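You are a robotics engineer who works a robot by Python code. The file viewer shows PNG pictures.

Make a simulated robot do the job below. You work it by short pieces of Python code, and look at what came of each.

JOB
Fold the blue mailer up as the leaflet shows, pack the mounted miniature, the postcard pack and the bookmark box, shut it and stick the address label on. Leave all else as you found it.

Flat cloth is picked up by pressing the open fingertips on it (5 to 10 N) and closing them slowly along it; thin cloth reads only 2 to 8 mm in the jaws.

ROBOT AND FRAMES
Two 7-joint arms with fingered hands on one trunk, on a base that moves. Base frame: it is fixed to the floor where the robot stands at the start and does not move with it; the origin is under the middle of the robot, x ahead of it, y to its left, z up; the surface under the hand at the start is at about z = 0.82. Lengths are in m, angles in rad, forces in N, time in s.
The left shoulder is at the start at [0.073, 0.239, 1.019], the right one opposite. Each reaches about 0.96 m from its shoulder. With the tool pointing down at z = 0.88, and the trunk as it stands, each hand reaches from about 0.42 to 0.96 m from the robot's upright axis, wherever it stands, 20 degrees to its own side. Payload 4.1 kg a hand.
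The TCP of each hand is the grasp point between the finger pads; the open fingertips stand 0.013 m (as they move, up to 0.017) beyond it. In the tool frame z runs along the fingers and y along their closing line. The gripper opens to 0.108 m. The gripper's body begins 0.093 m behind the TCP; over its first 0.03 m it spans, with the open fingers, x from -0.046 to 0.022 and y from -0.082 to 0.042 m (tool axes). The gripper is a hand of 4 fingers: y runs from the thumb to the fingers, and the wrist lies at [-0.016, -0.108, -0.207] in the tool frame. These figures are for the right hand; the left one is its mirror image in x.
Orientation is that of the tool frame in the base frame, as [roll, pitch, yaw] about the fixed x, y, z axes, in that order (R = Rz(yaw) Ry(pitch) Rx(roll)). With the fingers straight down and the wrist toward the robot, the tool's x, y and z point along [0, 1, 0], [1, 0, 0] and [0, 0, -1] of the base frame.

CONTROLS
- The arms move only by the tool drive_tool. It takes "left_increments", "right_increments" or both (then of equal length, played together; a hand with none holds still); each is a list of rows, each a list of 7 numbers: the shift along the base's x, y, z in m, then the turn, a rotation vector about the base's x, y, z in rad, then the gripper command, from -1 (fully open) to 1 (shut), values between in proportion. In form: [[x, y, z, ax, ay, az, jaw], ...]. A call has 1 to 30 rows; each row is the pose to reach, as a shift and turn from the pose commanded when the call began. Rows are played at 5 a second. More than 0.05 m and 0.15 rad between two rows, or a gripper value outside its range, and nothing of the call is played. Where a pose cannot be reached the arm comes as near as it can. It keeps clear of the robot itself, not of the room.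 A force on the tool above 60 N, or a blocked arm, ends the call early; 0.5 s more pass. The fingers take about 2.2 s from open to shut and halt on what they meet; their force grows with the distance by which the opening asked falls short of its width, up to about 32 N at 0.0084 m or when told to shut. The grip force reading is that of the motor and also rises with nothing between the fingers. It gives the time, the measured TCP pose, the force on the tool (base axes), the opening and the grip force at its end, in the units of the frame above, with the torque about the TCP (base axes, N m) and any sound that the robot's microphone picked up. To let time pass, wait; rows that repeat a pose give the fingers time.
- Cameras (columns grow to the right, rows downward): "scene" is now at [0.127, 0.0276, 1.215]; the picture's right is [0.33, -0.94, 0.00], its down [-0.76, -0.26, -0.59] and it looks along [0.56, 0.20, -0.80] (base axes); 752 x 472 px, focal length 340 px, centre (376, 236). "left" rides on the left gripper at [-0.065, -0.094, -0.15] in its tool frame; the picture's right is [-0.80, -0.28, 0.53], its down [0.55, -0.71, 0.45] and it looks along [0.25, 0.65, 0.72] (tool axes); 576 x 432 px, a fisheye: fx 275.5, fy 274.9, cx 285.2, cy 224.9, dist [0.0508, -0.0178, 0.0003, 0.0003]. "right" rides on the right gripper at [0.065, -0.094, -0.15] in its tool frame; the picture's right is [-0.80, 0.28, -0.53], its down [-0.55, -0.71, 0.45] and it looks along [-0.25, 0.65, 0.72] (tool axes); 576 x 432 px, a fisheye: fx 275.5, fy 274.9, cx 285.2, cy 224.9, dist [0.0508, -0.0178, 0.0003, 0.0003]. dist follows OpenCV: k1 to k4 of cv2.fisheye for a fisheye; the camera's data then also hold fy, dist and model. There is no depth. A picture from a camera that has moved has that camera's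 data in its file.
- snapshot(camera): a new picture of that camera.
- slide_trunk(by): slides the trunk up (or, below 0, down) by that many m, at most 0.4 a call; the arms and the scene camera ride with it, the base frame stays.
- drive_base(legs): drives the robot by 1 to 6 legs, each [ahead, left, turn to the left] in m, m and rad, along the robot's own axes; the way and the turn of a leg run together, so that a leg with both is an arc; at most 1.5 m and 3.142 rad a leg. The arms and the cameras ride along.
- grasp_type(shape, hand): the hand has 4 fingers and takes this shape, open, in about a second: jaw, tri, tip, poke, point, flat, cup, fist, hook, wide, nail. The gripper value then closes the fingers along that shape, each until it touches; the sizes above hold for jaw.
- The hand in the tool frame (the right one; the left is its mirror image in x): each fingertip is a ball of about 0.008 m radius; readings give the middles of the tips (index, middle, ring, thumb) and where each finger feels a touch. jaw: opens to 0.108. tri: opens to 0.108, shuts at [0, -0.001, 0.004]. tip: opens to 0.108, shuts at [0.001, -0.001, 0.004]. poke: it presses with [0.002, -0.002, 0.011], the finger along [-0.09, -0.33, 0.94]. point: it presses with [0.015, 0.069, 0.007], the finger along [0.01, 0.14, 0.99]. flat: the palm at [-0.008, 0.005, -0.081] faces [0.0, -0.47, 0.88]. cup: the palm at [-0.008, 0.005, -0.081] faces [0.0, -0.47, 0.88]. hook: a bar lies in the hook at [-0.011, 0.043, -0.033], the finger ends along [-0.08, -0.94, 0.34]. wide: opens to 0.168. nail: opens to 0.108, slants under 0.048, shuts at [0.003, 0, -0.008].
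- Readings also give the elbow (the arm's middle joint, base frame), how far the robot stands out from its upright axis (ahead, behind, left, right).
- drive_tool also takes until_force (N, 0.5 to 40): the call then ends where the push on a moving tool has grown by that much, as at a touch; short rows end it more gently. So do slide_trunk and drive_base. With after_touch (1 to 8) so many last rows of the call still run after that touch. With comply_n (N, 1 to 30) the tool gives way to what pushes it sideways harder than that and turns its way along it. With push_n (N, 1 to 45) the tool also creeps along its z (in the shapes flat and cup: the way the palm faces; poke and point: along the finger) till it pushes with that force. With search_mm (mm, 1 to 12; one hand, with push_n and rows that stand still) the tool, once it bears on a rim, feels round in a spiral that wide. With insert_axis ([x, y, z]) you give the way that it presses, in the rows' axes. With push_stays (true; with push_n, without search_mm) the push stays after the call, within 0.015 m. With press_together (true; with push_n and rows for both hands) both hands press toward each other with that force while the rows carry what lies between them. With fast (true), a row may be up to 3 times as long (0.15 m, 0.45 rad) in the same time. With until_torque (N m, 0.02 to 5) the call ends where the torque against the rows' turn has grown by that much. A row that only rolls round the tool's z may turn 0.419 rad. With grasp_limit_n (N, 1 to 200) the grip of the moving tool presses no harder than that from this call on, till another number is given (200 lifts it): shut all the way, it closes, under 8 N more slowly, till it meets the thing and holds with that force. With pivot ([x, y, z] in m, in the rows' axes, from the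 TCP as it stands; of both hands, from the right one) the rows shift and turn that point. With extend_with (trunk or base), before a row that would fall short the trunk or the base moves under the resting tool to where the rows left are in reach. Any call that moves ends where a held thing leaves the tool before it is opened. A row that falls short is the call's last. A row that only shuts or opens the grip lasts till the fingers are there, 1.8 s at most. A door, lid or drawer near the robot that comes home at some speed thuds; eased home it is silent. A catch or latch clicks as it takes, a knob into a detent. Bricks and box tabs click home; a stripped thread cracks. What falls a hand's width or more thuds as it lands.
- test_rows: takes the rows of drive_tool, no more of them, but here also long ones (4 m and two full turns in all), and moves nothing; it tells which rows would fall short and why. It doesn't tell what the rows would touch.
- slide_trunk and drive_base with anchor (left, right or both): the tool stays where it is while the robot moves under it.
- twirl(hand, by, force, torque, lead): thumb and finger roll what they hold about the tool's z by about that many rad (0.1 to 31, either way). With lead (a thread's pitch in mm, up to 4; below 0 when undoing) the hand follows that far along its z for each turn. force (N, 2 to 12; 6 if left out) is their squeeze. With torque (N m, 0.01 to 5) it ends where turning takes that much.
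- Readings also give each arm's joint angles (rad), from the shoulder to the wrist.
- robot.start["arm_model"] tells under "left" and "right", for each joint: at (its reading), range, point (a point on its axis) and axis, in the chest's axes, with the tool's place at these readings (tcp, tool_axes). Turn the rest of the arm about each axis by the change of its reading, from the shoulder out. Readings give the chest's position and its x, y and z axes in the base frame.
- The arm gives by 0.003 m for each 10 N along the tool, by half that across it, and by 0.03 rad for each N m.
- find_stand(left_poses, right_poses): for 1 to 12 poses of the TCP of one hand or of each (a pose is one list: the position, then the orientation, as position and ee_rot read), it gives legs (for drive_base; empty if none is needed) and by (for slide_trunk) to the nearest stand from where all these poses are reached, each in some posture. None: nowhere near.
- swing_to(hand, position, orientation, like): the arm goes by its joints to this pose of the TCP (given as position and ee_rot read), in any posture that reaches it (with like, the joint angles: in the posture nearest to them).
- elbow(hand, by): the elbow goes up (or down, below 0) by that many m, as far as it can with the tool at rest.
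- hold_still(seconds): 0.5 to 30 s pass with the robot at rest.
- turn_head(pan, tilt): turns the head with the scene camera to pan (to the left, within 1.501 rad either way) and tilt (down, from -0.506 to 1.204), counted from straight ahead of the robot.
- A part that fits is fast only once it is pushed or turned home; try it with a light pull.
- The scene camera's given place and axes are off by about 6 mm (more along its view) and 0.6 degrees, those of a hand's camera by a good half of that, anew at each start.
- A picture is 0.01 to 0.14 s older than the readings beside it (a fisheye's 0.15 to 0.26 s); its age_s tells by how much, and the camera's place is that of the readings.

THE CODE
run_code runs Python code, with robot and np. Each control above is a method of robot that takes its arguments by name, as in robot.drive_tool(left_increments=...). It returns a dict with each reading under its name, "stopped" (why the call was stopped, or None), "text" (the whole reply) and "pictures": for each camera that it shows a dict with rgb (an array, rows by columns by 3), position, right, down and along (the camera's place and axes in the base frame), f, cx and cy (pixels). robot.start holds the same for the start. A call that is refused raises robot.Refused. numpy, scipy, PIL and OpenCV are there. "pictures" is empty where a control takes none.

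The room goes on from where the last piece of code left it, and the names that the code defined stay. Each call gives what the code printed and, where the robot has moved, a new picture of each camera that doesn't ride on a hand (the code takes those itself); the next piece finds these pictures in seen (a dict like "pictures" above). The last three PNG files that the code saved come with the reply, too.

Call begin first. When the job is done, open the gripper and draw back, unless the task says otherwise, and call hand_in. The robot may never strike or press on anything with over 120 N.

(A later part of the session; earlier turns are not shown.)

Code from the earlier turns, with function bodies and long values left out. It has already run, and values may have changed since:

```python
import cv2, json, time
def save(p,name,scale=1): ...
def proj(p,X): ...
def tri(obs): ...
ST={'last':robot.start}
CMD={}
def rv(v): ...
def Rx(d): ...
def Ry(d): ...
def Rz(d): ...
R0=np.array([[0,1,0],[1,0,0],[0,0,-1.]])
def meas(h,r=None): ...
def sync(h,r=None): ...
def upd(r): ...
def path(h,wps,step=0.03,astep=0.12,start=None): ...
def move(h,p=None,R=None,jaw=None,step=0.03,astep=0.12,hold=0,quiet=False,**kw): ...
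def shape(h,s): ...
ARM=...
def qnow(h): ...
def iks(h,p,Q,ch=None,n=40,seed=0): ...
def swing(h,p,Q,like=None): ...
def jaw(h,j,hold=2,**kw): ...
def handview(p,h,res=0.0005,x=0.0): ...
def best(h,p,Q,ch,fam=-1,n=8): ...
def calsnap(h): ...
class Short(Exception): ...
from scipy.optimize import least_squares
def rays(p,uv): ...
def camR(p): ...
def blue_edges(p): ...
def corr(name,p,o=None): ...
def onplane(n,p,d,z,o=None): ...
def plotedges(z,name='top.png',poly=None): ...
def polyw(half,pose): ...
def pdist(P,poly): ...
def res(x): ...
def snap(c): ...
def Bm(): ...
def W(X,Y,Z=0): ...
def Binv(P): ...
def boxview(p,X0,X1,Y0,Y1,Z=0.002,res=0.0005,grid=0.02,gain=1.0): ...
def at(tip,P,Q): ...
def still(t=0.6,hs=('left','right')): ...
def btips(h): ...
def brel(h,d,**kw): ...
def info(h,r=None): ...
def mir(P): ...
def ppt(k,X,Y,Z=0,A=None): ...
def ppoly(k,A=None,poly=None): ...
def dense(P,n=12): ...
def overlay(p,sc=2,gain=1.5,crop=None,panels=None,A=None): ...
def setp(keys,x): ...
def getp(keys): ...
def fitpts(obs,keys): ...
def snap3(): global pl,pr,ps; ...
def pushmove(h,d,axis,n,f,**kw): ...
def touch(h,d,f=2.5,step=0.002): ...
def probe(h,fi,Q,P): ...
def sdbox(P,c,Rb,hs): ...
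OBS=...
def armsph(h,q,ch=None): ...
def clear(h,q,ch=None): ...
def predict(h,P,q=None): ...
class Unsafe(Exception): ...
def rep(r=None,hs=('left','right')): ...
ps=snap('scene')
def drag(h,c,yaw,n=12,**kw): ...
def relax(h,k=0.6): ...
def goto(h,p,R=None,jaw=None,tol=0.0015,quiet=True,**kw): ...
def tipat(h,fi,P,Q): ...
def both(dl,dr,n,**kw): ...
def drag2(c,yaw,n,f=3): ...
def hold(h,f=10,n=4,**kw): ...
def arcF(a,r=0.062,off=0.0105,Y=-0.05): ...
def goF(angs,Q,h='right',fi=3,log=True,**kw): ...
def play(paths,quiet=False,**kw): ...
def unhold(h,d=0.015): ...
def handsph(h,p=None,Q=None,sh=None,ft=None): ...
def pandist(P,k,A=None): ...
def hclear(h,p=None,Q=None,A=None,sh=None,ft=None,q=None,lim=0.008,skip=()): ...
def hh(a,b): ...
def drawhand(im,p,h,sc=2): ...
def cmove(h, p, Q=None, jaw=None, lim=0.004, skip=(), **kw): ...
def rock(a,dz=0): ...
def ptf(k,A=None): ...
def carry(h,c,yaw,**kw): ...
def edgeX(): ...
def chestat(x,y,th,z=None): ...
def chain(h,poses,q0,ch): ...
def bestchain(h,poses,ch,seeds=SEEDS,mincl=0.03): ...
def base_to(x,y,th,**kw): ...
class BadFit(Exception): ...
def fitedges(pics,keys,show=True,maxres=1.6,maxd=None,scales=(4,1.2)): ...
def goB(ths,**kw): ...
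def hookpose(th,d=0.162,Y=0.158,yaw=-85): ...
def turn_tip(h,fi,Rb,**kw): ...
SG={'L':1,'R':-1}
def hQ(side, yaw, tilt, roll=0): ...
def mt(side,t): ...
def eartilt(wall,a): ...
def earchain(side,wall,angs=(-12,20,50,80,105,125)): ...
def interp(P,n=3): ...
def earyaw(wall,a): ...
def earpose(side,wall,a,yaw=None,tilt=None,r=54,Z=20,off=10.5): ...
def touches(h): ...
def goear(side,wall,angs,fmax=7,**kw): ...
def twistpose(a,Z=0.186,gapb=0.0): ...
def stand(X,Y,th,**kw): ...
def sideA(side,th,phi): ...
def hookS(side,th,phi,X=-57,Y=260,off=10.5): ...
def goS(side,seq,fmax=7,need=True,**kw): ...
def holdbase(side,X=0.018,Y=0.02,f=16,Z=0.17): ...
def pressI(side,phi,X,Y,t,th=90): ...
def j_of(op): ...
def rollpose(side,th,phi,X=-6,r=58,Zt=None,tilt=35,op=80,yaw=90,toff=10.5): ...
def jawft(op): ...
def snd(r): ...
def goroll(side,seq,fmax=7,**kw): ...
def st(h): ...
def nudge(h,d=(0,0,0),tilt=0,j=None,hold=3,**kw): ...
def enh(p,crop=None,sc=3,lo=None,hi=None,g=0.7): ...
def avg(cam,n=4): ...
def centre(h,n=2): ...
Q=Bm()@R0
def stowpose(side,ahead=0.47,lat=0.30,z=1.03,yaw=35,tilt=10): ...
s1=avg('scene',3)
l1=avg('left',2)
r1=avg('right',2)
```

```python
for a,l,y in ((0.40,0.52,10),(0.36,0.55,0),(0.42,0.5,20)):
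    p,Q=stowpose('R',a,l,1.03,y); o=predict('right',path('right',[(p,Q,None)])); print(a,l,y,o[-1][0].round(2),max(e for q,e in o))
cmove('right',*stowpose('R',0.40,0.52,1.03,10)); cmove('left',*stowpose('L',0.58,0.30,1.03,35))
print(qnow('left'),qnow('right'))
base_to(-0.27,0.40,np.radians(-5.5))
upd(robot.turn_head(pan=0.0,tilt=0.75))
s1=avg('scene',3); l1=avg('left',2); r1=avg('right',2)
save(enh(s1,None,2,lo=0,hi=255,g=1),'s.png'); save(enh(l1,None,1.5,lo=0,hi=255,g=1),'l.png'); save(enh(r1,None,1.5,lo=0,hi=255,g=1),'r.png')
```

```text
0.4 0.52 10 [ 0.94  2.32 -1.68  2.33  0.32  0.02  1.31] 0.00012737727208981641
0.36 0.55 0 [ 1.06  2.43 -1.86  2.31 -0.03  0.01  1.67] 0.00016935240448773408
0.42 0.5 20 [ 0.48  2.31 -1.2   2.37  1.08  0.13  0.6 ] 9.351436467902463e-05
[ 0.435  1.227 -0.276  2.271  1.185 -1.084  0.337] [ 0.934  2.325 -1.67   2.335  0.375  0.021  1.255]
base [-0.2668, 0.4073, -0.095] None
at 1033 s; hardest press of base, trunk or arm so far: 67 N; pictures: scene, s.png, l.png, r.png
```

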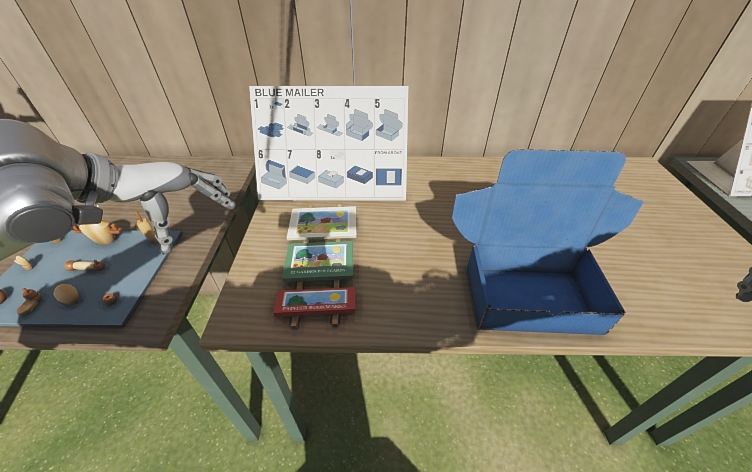

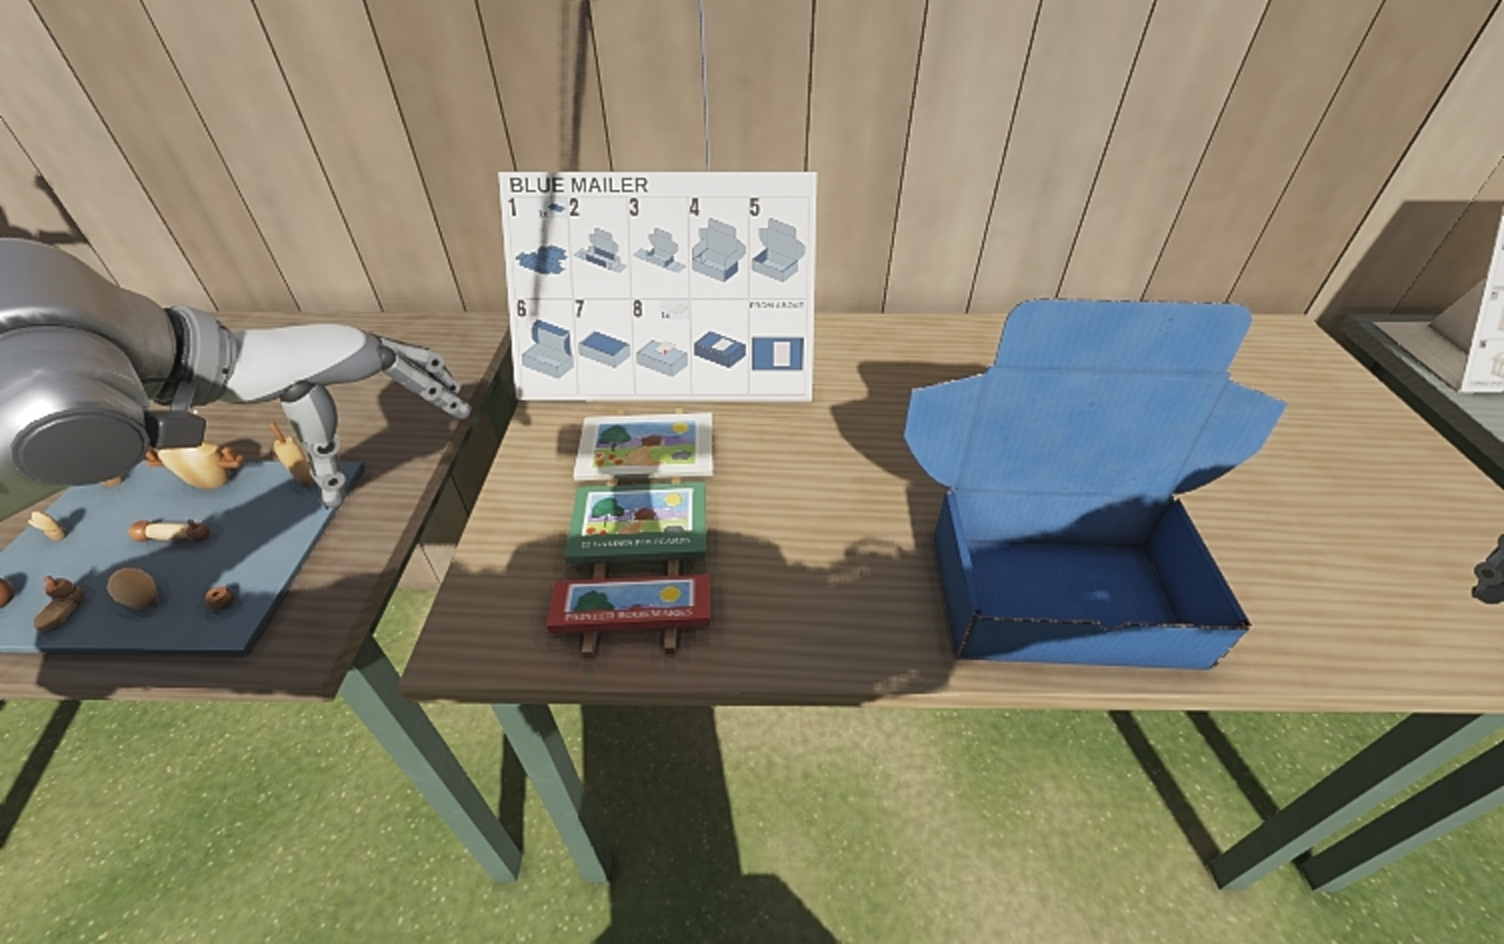

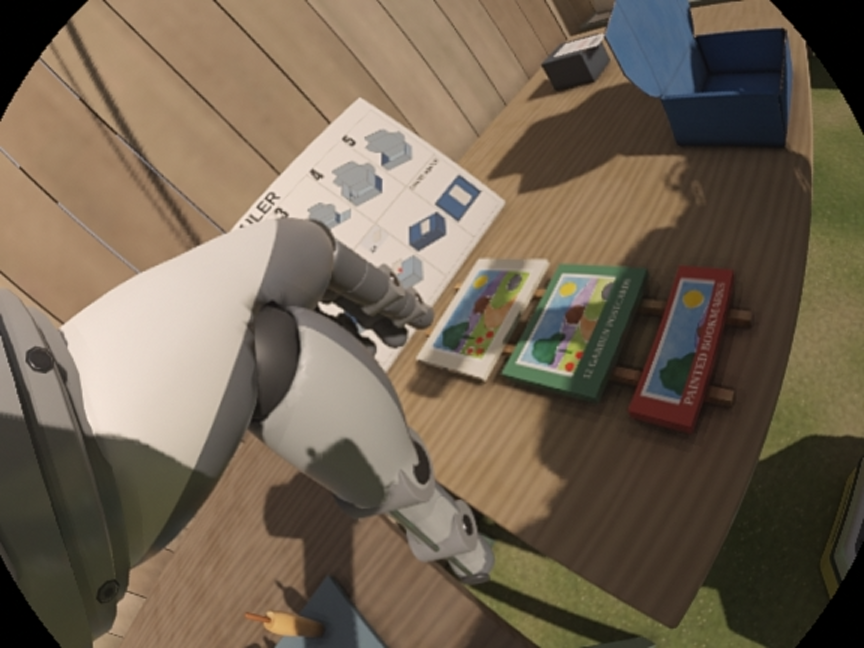

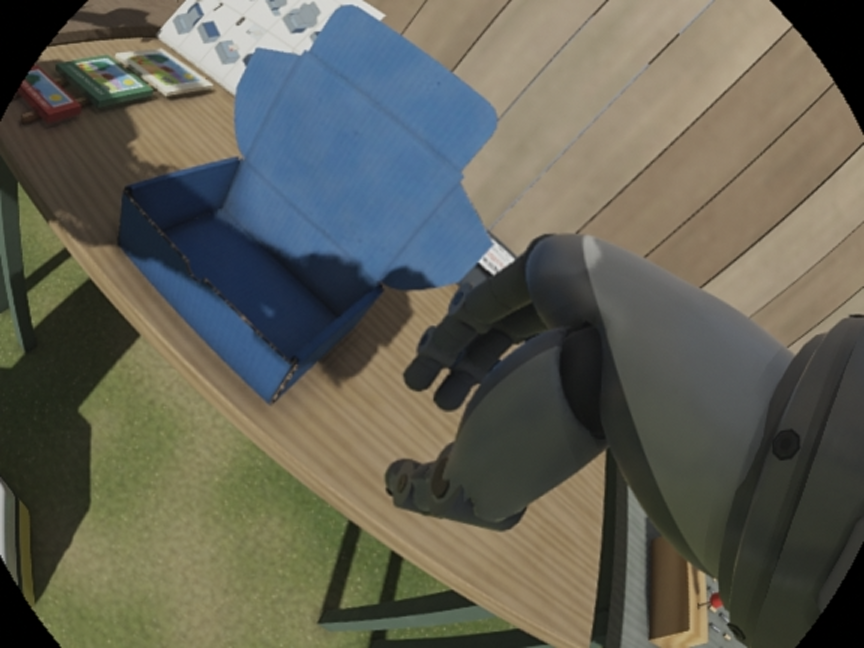

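```python
TY=np.radians(-5.5); RT=rv([0,0,TY])
def tQ(yaw,tilt,roll=0): return RT@Rz(yaw)@Ry(-tilt)@Rx(roll)@R0
cmove('left',np.array([0.50,0.60,0.96]),tQ(-35,0),hold=3); still(0.5) if False else None
upd(robot.hold_still(seconds=0.5)); l2=avg('left',2)
cmove('left',np.array([0.58,0.52,0.95]),tQ(-10,-5),hold=3)
upd(robot.hold_still(seconds=0.5)); l3=avg('left',2)
print(qnow('left'))
save(enh(l2,None,2,lo=0,hi=255,g=1),'l2.png'); save(enh(l3,None,2,lo=0,hi=255,g=1),'l3.png'); save(enh(s1,(255,195,375,335),8,lo=0,hi=255,g=0.8),'s.png')
```

```text
[ 1.114  0.567 -0.775  1.201  0.848 -1.276  0.518]
at 1038 s; hardest press of base, trunk or arm so far: 67 N; pictures: scene, l2.png, l3.png, s.png
```

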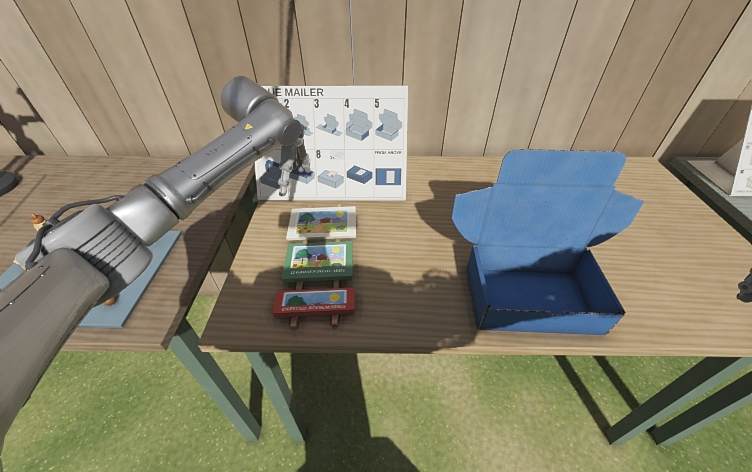

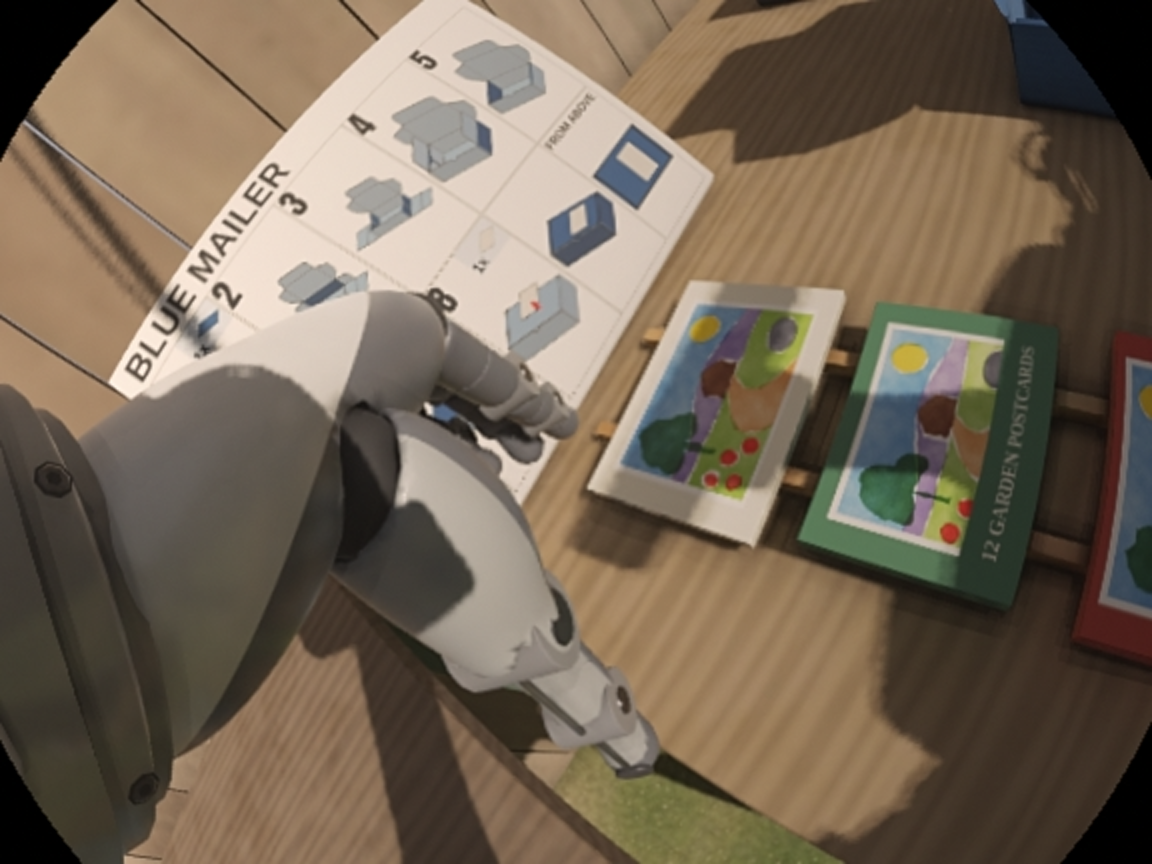

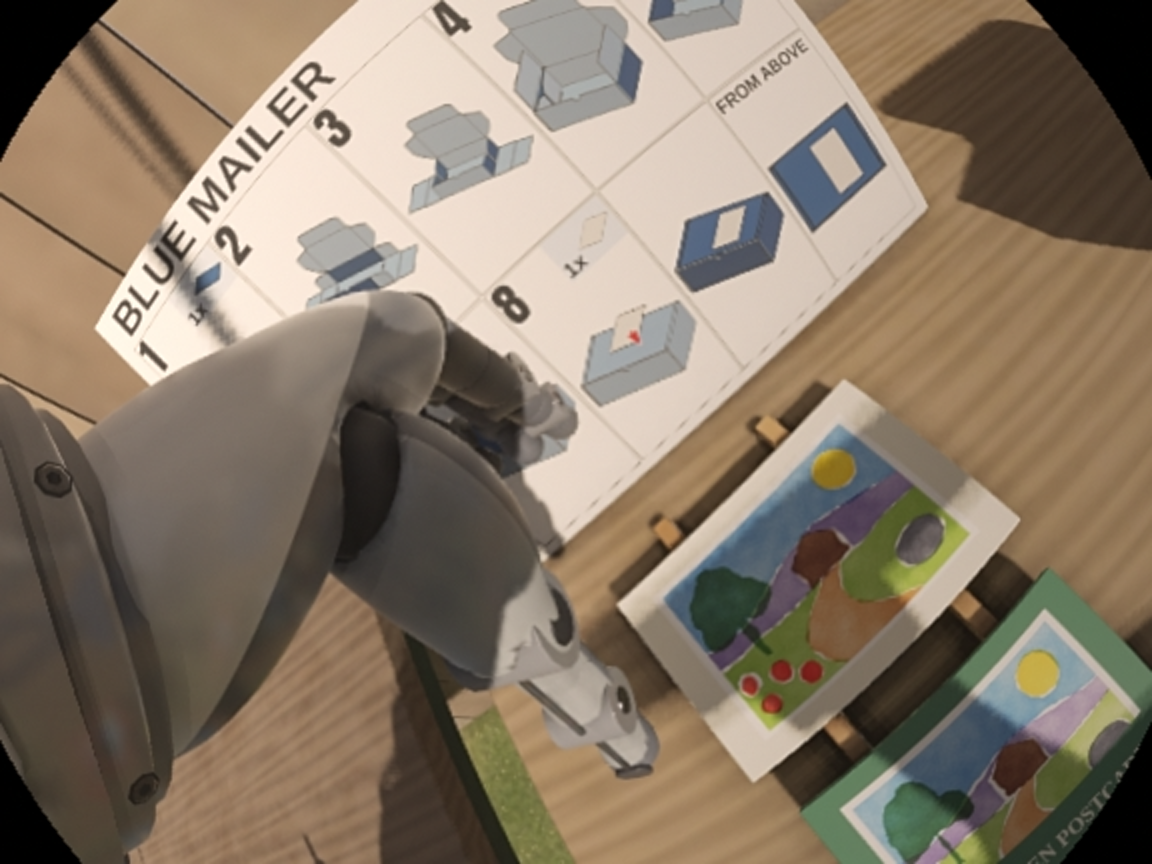

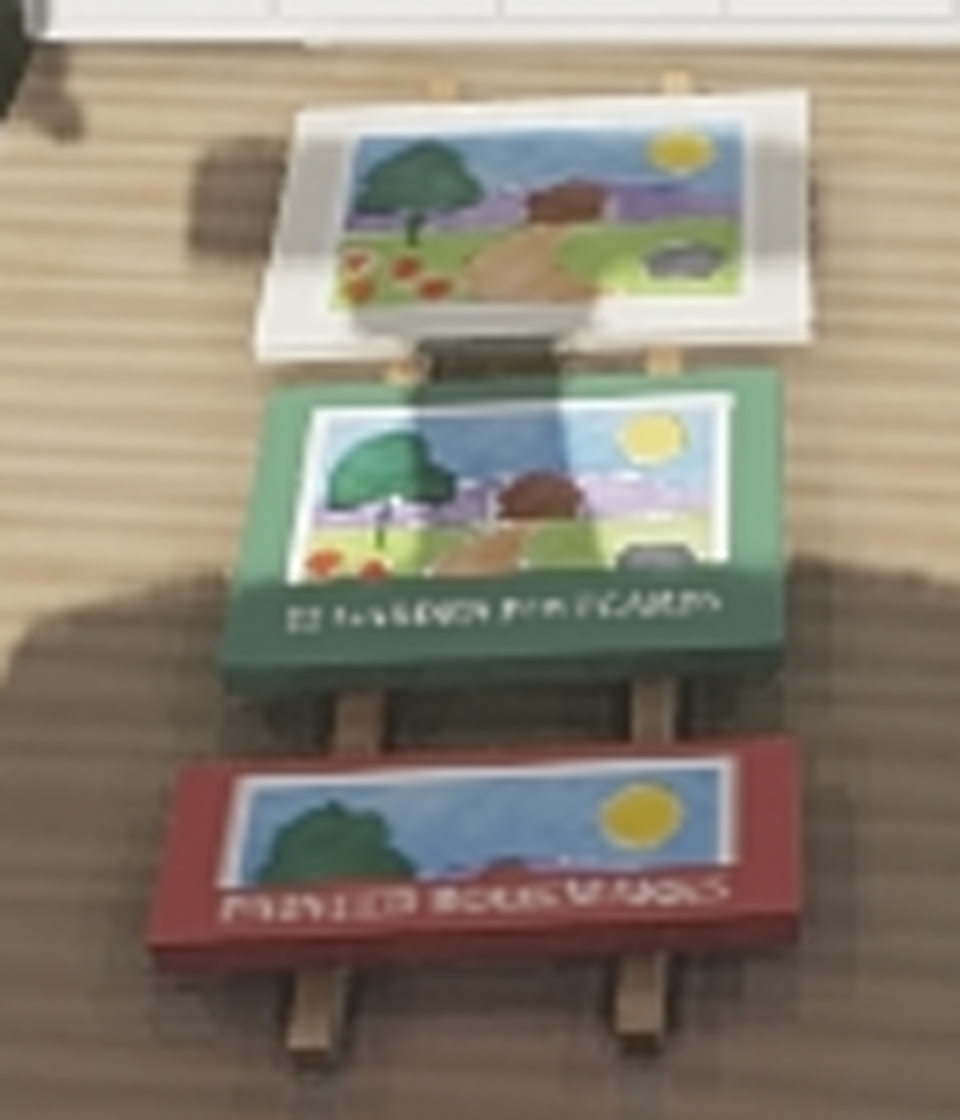

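```python
def px(U,V,sc,o=(0,0)): return (o[0]+(U+0.5)/sc-0.5,o[1]+(V+0.5)/sc-0.5)
S_=lambda U,V:(s1,*px(U,V,8,(255,195))); L1=lambda U,V:(l1,*px(U,V,1.5)); L2=lambda U,V:(l2,*px(U,V,2)); L3=lambda U,V:(l3,*px(U,V,2))
obs={'mini':[[L2(690,281),L3(843,379),S_(808,90)],[L2(844,290),L3(1019,519),S_(811,338)],[L2(755,540),L3(755,781),S_(257,354)],[L2(588,487),L3(617,604),S_(299,108)]],
'post':[[L2(877,303),L3(1047,568),S_(781,368)],[L2(1059,325),S_(785,648)],[L2(1012,603),S_(220,664)],[L2(798,538),L3(802,809),S_(271,385)]],
'book':[[L2(1115,335),S_(801,736),L1(679,268)],[S_(802,914),L1(734,270)],[S_(146,944),L1(692,428)],[L2(1072,636),S_(179,765),L1(631,412)]]}
def rectc(x):
    R=rv([0,0,x[3]]); return np.array(x[:3])+np.array([[1,-1,0],[-1,-1,0],[-1,1,0],[1,1,0]])*np.array([x[4],x[5],0])/2@R.T
def fitrect(ob,x0):
    def f(x):
        C=rectc(x); return np.concatenate([proj(p,C[i:i+1])[0]-[u,v] for i in range(4) for p,u,v in ob[i]])
    s=least_squares(f,x0); print((s.x*[1000,1000,1000,57.3,1000,1000]).round(1),'rms',np.sqrt(np.mean(s.fun**2)).round(2)); return s.x
IT={}
for k,x0 in (('mini',0.55),('post',0.42),('book',0.3)):
    print(k,[np.round(tri(o)[0] if isinstance(tri(o),tuple) else tri(o),4).tolist() for o in obs[k]])
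    IT[k]=fitrect(obs[k],[x0,0.48,0.85,-0.1,0.1,0.16])
print('rail',tri([L2(596,429),L3(660,520),S_(444,78)]),tri([L2(645,335),L3(763,420),S_(677,72)]),tri([S_(309,1048),L1(735,396)]),tri([S_(639,1036),L1(752,316)]))
```

```text
mini [[0.6025, 0.3804, 0.8419], [0.4881, 0.3833, 0.8383], [0.4928, 0.5518, 0.8401], [0.6068, 0.5491, 0.8436]]
[547.5 466.5 842.1  -1.7 114.5 167.4] rms 0.65
post [[0.4648, 0.3947, 0.8453], [0.3576, 0.3962, 0.8445], [0.3634, 0.548, 0.8463], [0.4698, 0.5442, 0.8467]]
[413.9 471.  845.7  -1.9 106.4 149.5] rms 0.66
book [[0.3256, 0.3947, 0.8441], [0.2697, 0.3959, 0.8457], [0.2747, 0.5565, 0.8463], [0.3304, 0.5545, 0.844]]
[300.4 475.2 843.9  -1.8  55.2 159.9] rms 0.69
rail (array([0.6306, 0.504 , 0.8332]), [array([ 1., -1.]), array([-2.2,  0. ]), array([-0. ,  0.4])]) (array([0.6261, 0.4244, 0.834 ]), [array([ 1. , -0.8]), array([-1.9, -0.3]), array([-0.1,  0.3])]) (array([0.2498, 0.517 , 0.8337]), [array([-0.2,  0.2]), array([-0.2, -0.3])]) (array([0.2478, 0.437 , 0.8323]), [array([ 0.1, -0.2]), array([0.2, 0.2])])
at 1038 s; hardest press of base, trunk or arm so far: 67 N; pictures: none, as the robot has not moved
```

```python
cmove('left',np.array([0.33,0.42,1.0]),tQ(-80,0),hold=1)
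shape('left','wide'); sync('left'); r=ST['last']; print(r['left_finger_gap'],r['left_fingertips'])
def jw(op): return float(np.clip(1-2*op/168,-1,1))
WF={}
for op in (140,122,114,106):
    r=jaw('left',jw(op),hold=4); WF[op]=np.array(r['left_fingertips']); print(op,r['left_finger_gap'],r['left_fingertips'])
    if op==114: sw=avg('scene',3); pw=meas('left')
p,Q=pw; ys=np.arange(-0.11,0.11,0.00025); zs=np.arange(-0.14,0.03,0.00025)
def toolview(pic,p,Q,x):
    G=np.stack(np.meshgrid(ys,zs),-1); P=p+np.c_[np.full(G[...,0].size,x),G.reshape(-1,2)]@Q.T
    q=proj(pic,P).reshape(len(zs),len(ys),2).astype(np.float32); im=cv2.remap(pic['rgb'].astype(np.uint8),q[...,0],q[...,1],cv2.INTER_CUBIC)
    for y in range(-100,101,10): cv2.line(im,(int((y/1000-ys[0])/0.00025),0),(int((y/1000-ys[0])/0.00025),len(zs)),(255,0,0) if y%50==0 else (255,200,0),1)
    for z in range(-120,30,20): cv2.line(im,(0,int((z/1000-zs[0])/0.00025)),(len(ys),int((z/1000-zs[0])/0.00025)),(255,0,0) if z==0 else (255,200,0),1)
    return im
save(toolview(sw,p,Q,0.008),'w.png')
```

```text
0.1664 [[-0.0093, 0.09, -0.0182], [0.0087, 0.0904, -0.0168], [0.0285, 0.0912, -0.0211], [0.0102, -0.0901, -0.0156]]
140 0.1387 [[-0.0095, 0.0771, -0.0062], [0.0104, 0.0765, -0.0058], [0.0278, 0.0774, -0.0093], [0.0093, -0.0767, -0.0053]]
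122 0.1221 [[-0.0082, 0.0679, 0.0002], [0.0105, 0.0681, -0.0005], [0.0277, 0.0694, -0.0037], [0.0083, -0.0672, -0.0019]]
114 0.1158 [[-0.0085, 0.0637, 0.0015], [0.0111, 0.0647, 0.0023], [0.0276, 0.0645, -0.0021], [0.0081, -0.0643, -0.0005]]
106 0.1049 [[-0.009, 0.0598, 0.004], [0.0101, 0.0606, 0.0037], [0.0272, 0.0607, 0.0009], [0.0074, -0.0597, 0.0018]]
at 1048 s; hardest press of base, trunk or arm so far: 67 N; pictures: scene, w.png
```

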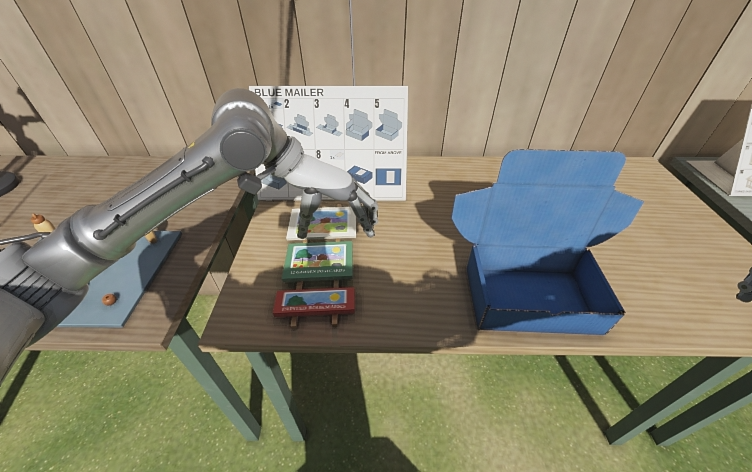

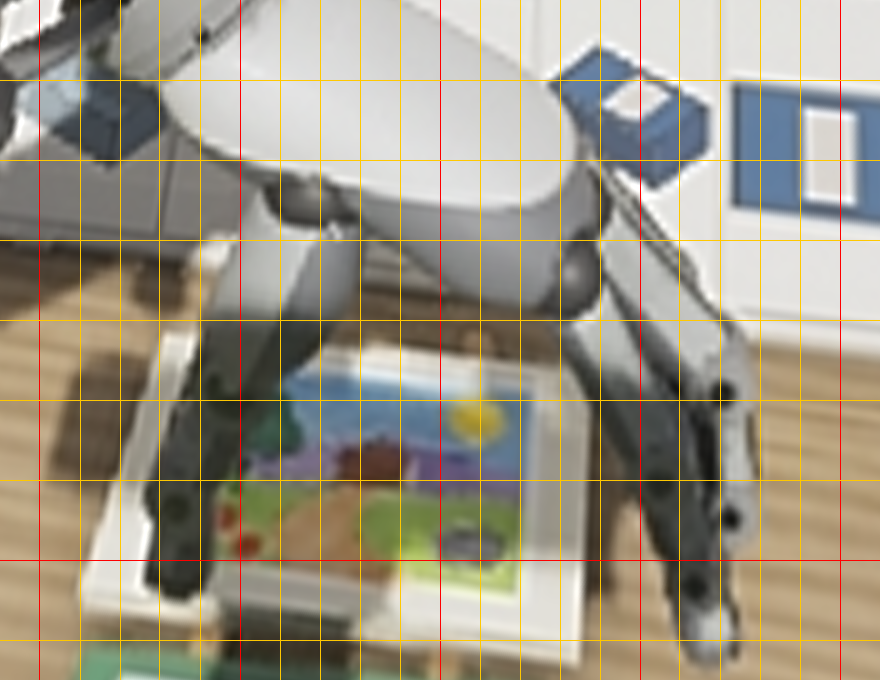

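```python
_hs0=handsph
def handsph(h,p=None,Q=None,sh=None,ft=None):
    sh=sh or ST['last'][h+'_shape']
    return _hs0(h,p,Q,'jaw' if sh in('wide','tri') else sh,ft)
jaw('left',jw(124),hold=2)
cmove('left',np.array([0.40,0.47,0.99]),tQ(0,0),hold=1)
print(qnow('left'),qnow('right'))
```

```text
[ 0.906  0.649 -0.766  2.023  0.593 -1.733  1.115] [ 0.941  2.327 -1.677  2.339  0.374  0.019  1.253]
at 1053 s; hardest press of base, trunk or arm so far: 67 N; pictures: scene
```

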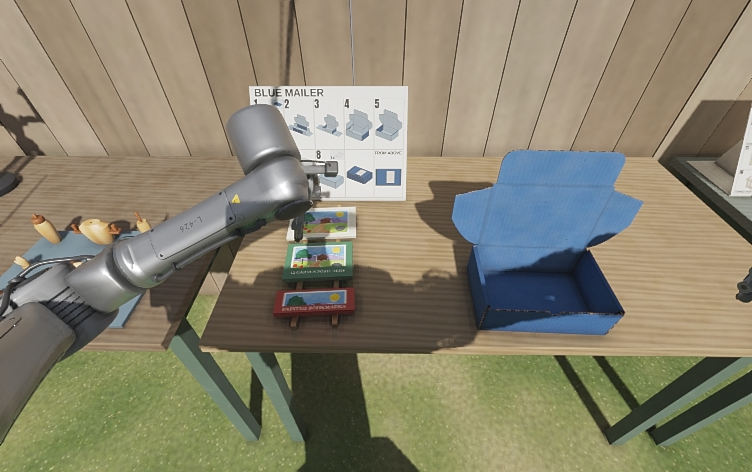

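```python
Qi=rv([0,0,IT['mini'][3]])@R0; Qb=Bm()@R0
wps=[(np.array([0.40,0.47,0.99]),tQ(0,0)),(np.r_[IT['mini'][:2],0.92],Qi),(np.r_[IT['mini'][:2],0.84],Qi),(np.r_[IT['mini'][:2],0.95],Qi),(W(-0.02,0.22,0.14),Qb),(W(0,0,0.13),Qb),(W(0,0,0.012),Qb),(np.r_[IT['book'][:2],0.95],Qi),(np.r_[IT['book'][:2],0.84],Qi)]
for b in [(-0.27,0.40,-0.096),(-0.27,0.2,-0.096),(-0.27,0.1,-0.096),(-0.3,0.15,-0.096),(-0.3,0.3,-0.35),(-0.25,0.0,-0.096),(-0.32,0.2,-0.2)]:
    mg,cl,qs=chain('left',wps,qnow('left'),chestat(*b)); print(b,round(mg,2),cl and round(cl,3))
    if qs: print('   ',qs[2].round(2),qs[6].round(2),qs[8].round(2))
print(ARM['left']['rng'].T)
```

```text
(-0.27, 0.4, -0.096) 0.05 0.08
    [ 0.95  0.45 -0.89  1.23  0.49 -1.17  0.96] [ 1.18 -0.35 -1.26  0.89  0.37 -1.39  1.49] [ 0.6   0.67 -0.99  2.15  0.25 -1.62  1.31]
(-0.27, 0.2, -0.096) 0.11 0.073
    [ 0.77  0.72 -0.69  1.32  0.63 -1.08  0.67] [ 0.89  0.16 -1.22  1.72  0.24 -1.66  1.45] [ 0.3   1.11 -0.71  2.22  0.42 -1.24  1.15]
(-0.27, 0.1, -0.096) 0.09 0.074
    [ 0.73  0.82 -0.61  1.24  0.77 -1.    0.48] [ 0.77  0.38 -1.18  1.96  0.22 -1.67  1.39] [ 0.15  1.32 -0.6   2.14  0.54 -0.96  1.07]
(-0.3, 0.15, -0.096) 0.16 0.085
    [ 0.83  0.73 -0.67  1.12  0.74 -0.99  0.51] [ 0.85  0.27 -1.16  1.77  0.25 -1.62  1.37] [ 0.28  1.16 -0.64  2.11  0.52 -1.11  1.04]
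(-0.3, 0.3, -0.35) 0.06 0.07
    [ 0.62  0.86 -0.59  1.44  0.57 -1.15  0.86] [ 0.92  0.21 -1.14  1.57  0.27 -1.66  1.53] [ 0.16  1.13 -0.62  2.29  0.33 -1.37  1.34]
(-0.25, 0.0, -0.096) 0.05 0.079
    [ 0.67  0.94 -0.54  1.18  0.93 -0.93  0.28] [ 0.64  0.61 -1.12  2.18  0.21 -1.64  1.35] [-0.07  1.5  -0.47  2.03  0.66 -0.66  0.98]
(-0.32, 0.2, -0.2) 0.17 0.088
    [ 0.78  0.77 -0.64  1.17  0.69 -1.02  0.6 ] [ 0.87  0.26 -1.13  1.68  0.26 -1.61  1.41] [ 0.23  1.15 -0.6   2.13  0.47 -1.18  1.13]
[[-1.1519 -0.4014 -2.5656  0.0349 -2.8623 -2.0071 -3.002 ]
 [ 2.9671  2.5656  2.5656  2.5133  2.8623  2.0071  3.002 ]]
at 1053 s; hardest press of base, trunk or arm so far: 67 N; pictures: none, as the robot has not moved
```

```python
base_to(-0.30,0.15,np.radians(-5.5),anchor='left')
upd(robot.turn_head(pan=0.15,tilt=0.8))
OBS.pop('items')
for k in IT: x=IT[k]; OBS[k]=(np.array([x[0],x[1],(x[2]+0.833)/2]),rv([0,0,x[3]]),np.array([x[4]/2,x[5]/2,(x[2]-0.833)/2]))
RAIL=rv([0,0,-0.032])
OBS['rail1']=(np.array([0.440,0.5105,0.827]),RAIL,np.array([0.191,0.006,0.0063])); OBS['rail2']=(np.array([0.437,0.4307,0.827]),RAIL,np.array([0.191,0.006,0.0063]))
OBS['ntable']=(np.array([0.56,1.05,0.87]),RT,np.array([0.25,0.27,0.05]))
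c=IT['mini'][:2]+rv([0,0,IT['mini'][3]])[:2,:2]@np.array([0.0,-0.006])
cmove('left',np.r_[c,0.90],Qi); 
cmove('left',np.r_[c,0.865],Qi,exact=True); upd(robot.hold_still(seconds=0.5))
snap3(); fitedges([ps,pr],['x','y','yaw','F','B','lid'])
def drawit(p,sc,crop=None,keys=None):
    im=enh(p,None,sc,lo=0,hi=255,g=0.8)
    for k in keys or IT:
        for u,v in (proj(p,dense(rectc(IT[k]),10))+0.5)*sc-0.5: cv2.circle(im,(int(round(u)),int(round(v))),1,(255,0,255),-1)
    return im[int(crop[1]*sc):int(crop[3]*sc),int(crop[0]*sc):int(crop[2]*sc)] if crop else im
save(drawit(pl,2),'l.png'); save(drawit(ps,5,(180,130,400,330)),'s.png')
r=ST['last']; p,Q=meas('left'); print(r['left_finger_gap'],(p+np.array(r['left_fingertips'])@Q.T).round(4),rectc(IT['mini']).round(4))
```

```text
base [-0.2995, 0.1478, -0.096] None
{'x': 278.7, 'y': 26.1, 'yaw': -7.5, 'F': 91.7, 'B': 84.9, 'lid': 2.2} med res 0.42
0.1206 [[0.6146 0.4489 0.8642]
 [0.6175 0.4674 0.8652]
 [0.6188 0.4851 0.8681]
 [0.4783 0.4697 0.8678]] [[0.6022 0.3811 0.8421]
 [0.4878 0.3845 0.8421]
 [0.4928 0.5519 0.8421]
 [0.6072 0.5484 0.8421]]
at 1064 s; hardest press of base, trunk or arm so far: 67 N; pictures: scene, l.png, s.png
```

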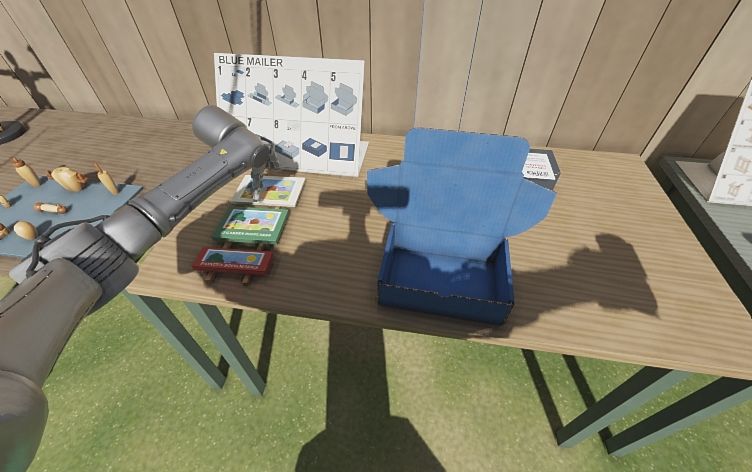

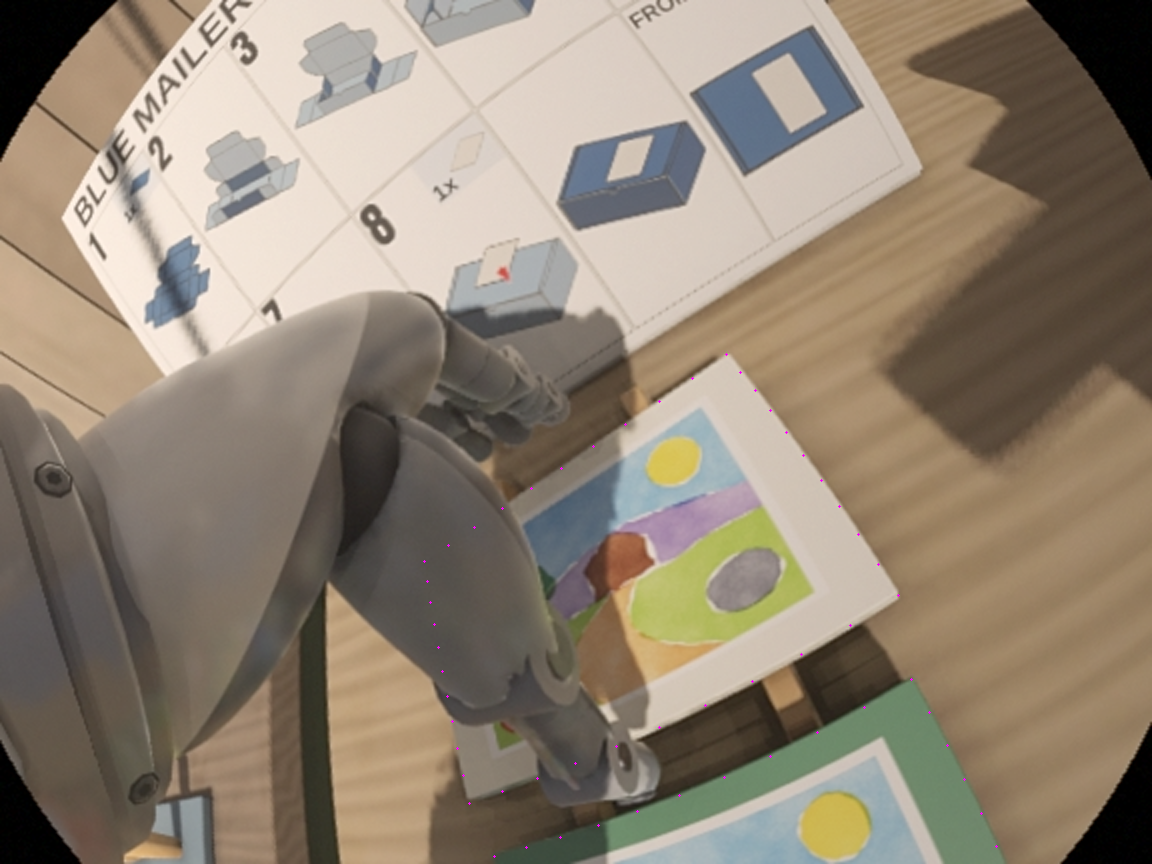

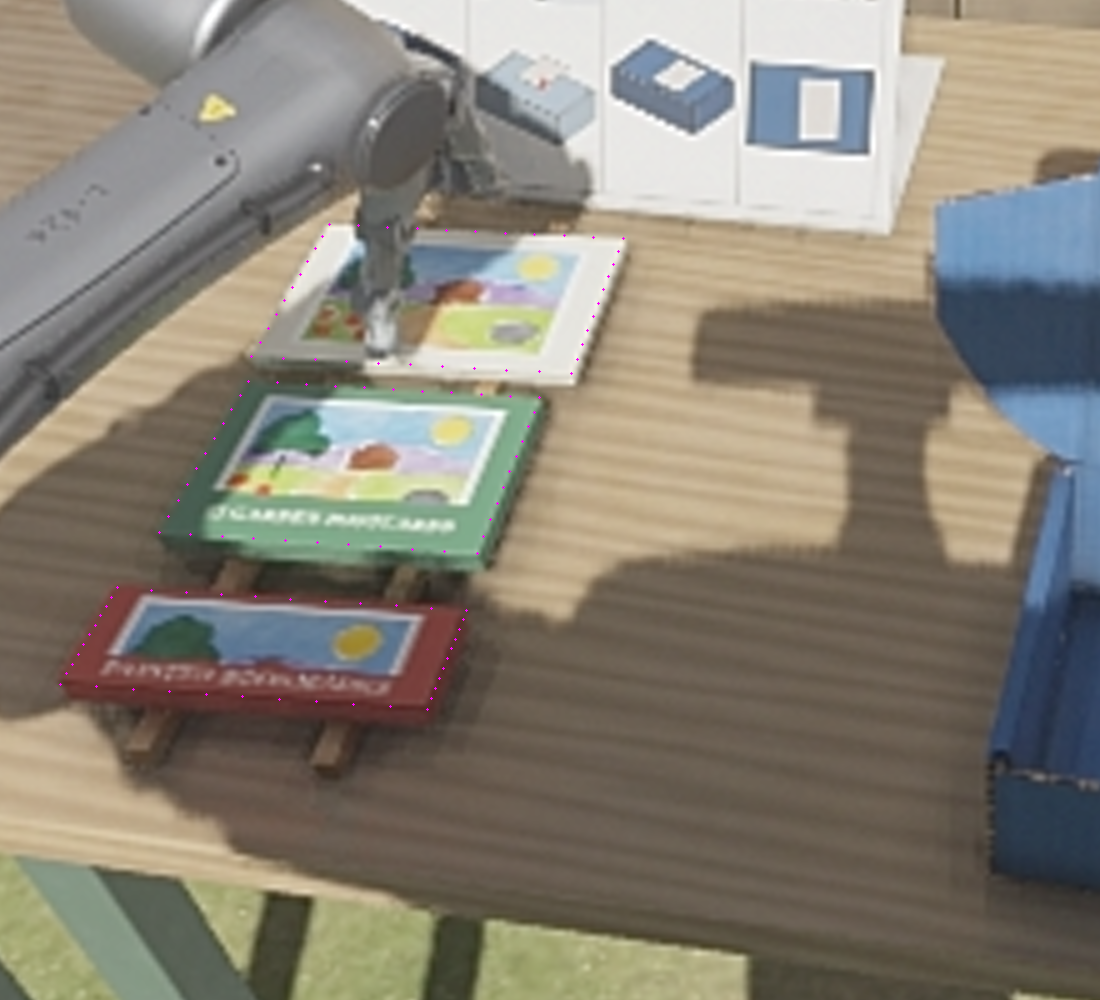

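```python
def wtips(h):
    p,Q=meas(h); return (p+np.array(ST['last'][h+'_fingertips'])@Q.T).round(4)
r=touch('left',[0,0,0.8365-CMD['left'][0][2]],3,step=0.004); print(r['stopped'],meas('left')[0],touches('left'))
if not r['stopped']:
    r=jaw('left',jw(95),hold=6,grasp_limit_n=8); st('left'); print(wtips('left'),r.get('left_touch'))
    if len(touches('left'))>=3:
        move('left',CMD['left'][0]+[0,0,0.025],step=0.006,hold=3,quiet=True); st('left'); print(wtips('left'),ST['last'].get('left_touch'))
snap3(); save(drawit(pl,2),'l.png'); save(drawit(ps,5,(180,130,400,330)),'s.png')
```

```text
None [0.5498 0.4606 0.8363] []
F [0.2 0.2 0.8] T [ 0.09  0.07 -0.02] gap 0.1079 gf 8.3 mid [268.4 481.8  12.6] th [141.8 467.9  18.3] [0, 1, 2, 3] [] 
[[0.6067 0.4495 0.8335]
 [0.608  0.4684 0.8331]
 [0.6088 0.4856 0.8373]
 [0.4806 0.4713 0.8388]] [[-0.0086, 0.0519, 0.001], [0.0093, 0.0528, 0.0035], [0.0265, 0.0526, -0.0001], [0.0075, -0.0629, -0.002]]
F [-0.2 -0.  -0.6] T [0.01 0.02 0.01] gap 0.1079 gf 7.8 mid [264.6 482.   39.5] th [139.2 468.2  45.4] [0, 1, 2, 3] [] 
[[0.6029 0.4506 0.86  ]
 [0.6042 0.4692 0.86  ]
 [0.6052 0.4859 0.864 ]
 [0.4781 0.4719 0.8659]] [[-0.0089, 0.0519, 0.0012], [0.0107, 0.0507, 0.0038], [0.0271, 0.0514, 0.0], [0.0075, -0.0632, -0.0018]]
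at 1070 s; hardest press of base, trunk or arm so far: 67 N; pictures: scene, l.png, s.png
```

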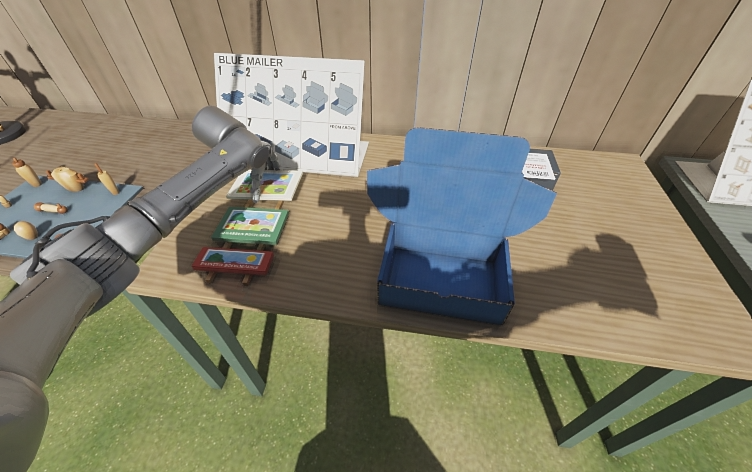

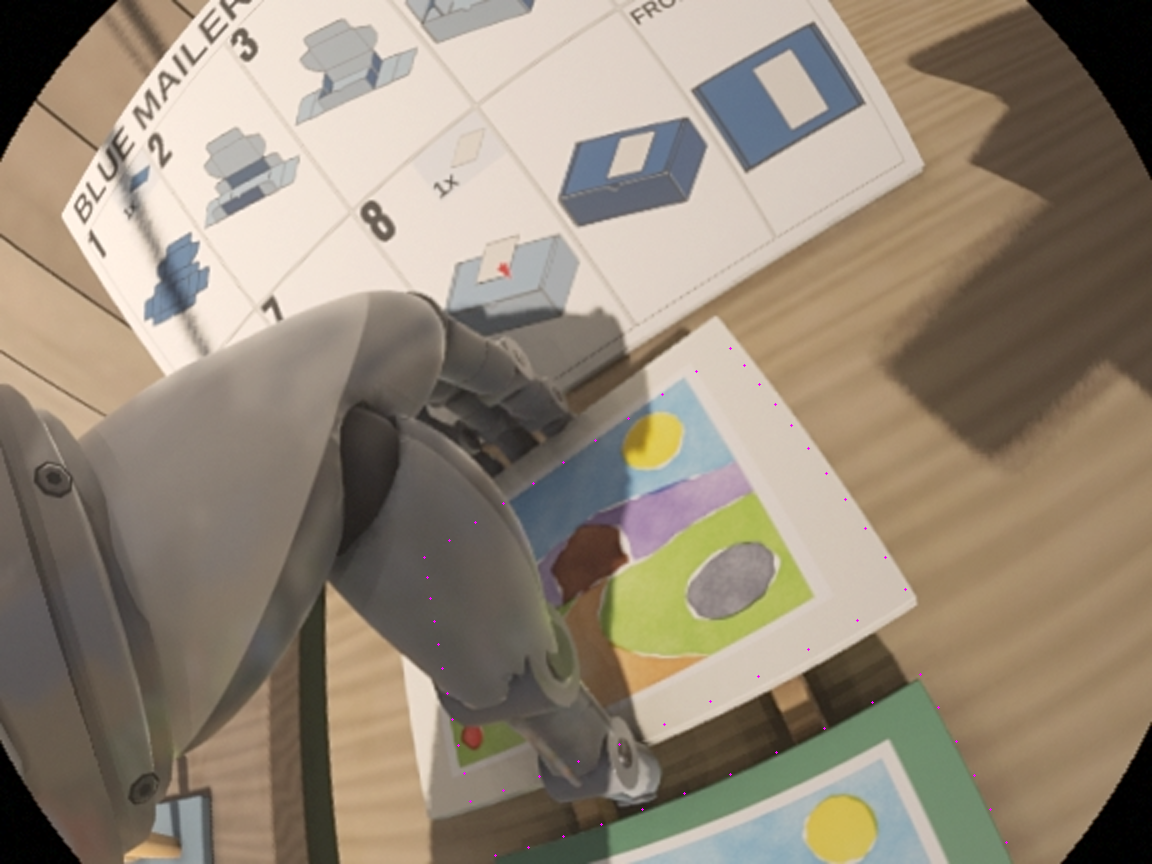

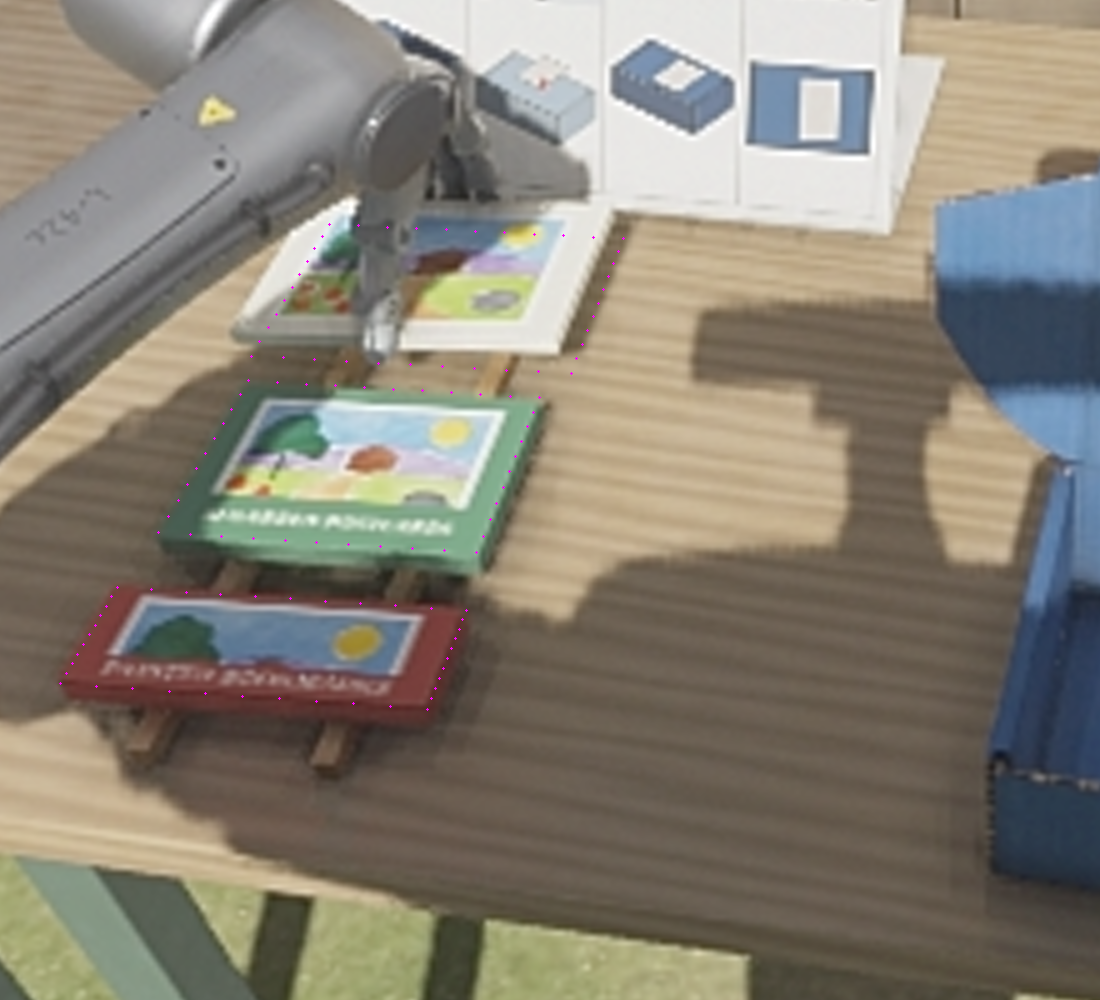

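```python
OBS.pop('mini')
Qb=Bm()@R0
cmove('left',CMD['left'][0]*[1,1,0]+[-0.02,0,0.935],Qi,step=0.02)
cmove('left',W(-0.015,0.27,0.115),Qb,step=0.025)
cmove('left',W(-0.012,-0.006,0.11),Qb,step=0.025,exact=True)
upd(robot.turn_head(pan=-0.15,tilt=0.9)); upd(robot.hold_still(seconds=0.5)); st('left')
snap3(); fitedges([ps,pl,pr],['x','y','yaw','F','B','lid'])
save(overlay(pl,2,panels=['F','B','SR','TR','IR','lid']),'l.png'); save(overlay(ps,3,crop=(220,40,520,320)),'s.png')
```

```text
F [-0.  -0.1 -1. ] T [0.01 0.   0.  ] gap 0.1082 gf 8.0 mid [ 44.    2.7 106. ] th [-81.9   2.3 112.4] [0, 1, 2, 3] [] 
{'x': 280.8, 'y': 25.2, 'yaw': -7.3, 'F': 91.7, 'B': 86.2, 'lid': 1.6} med res 0.51
at 1079 s; hardest press of base, trunk or arm so far: 67 N; pictures: scene, l.png, s.png
```

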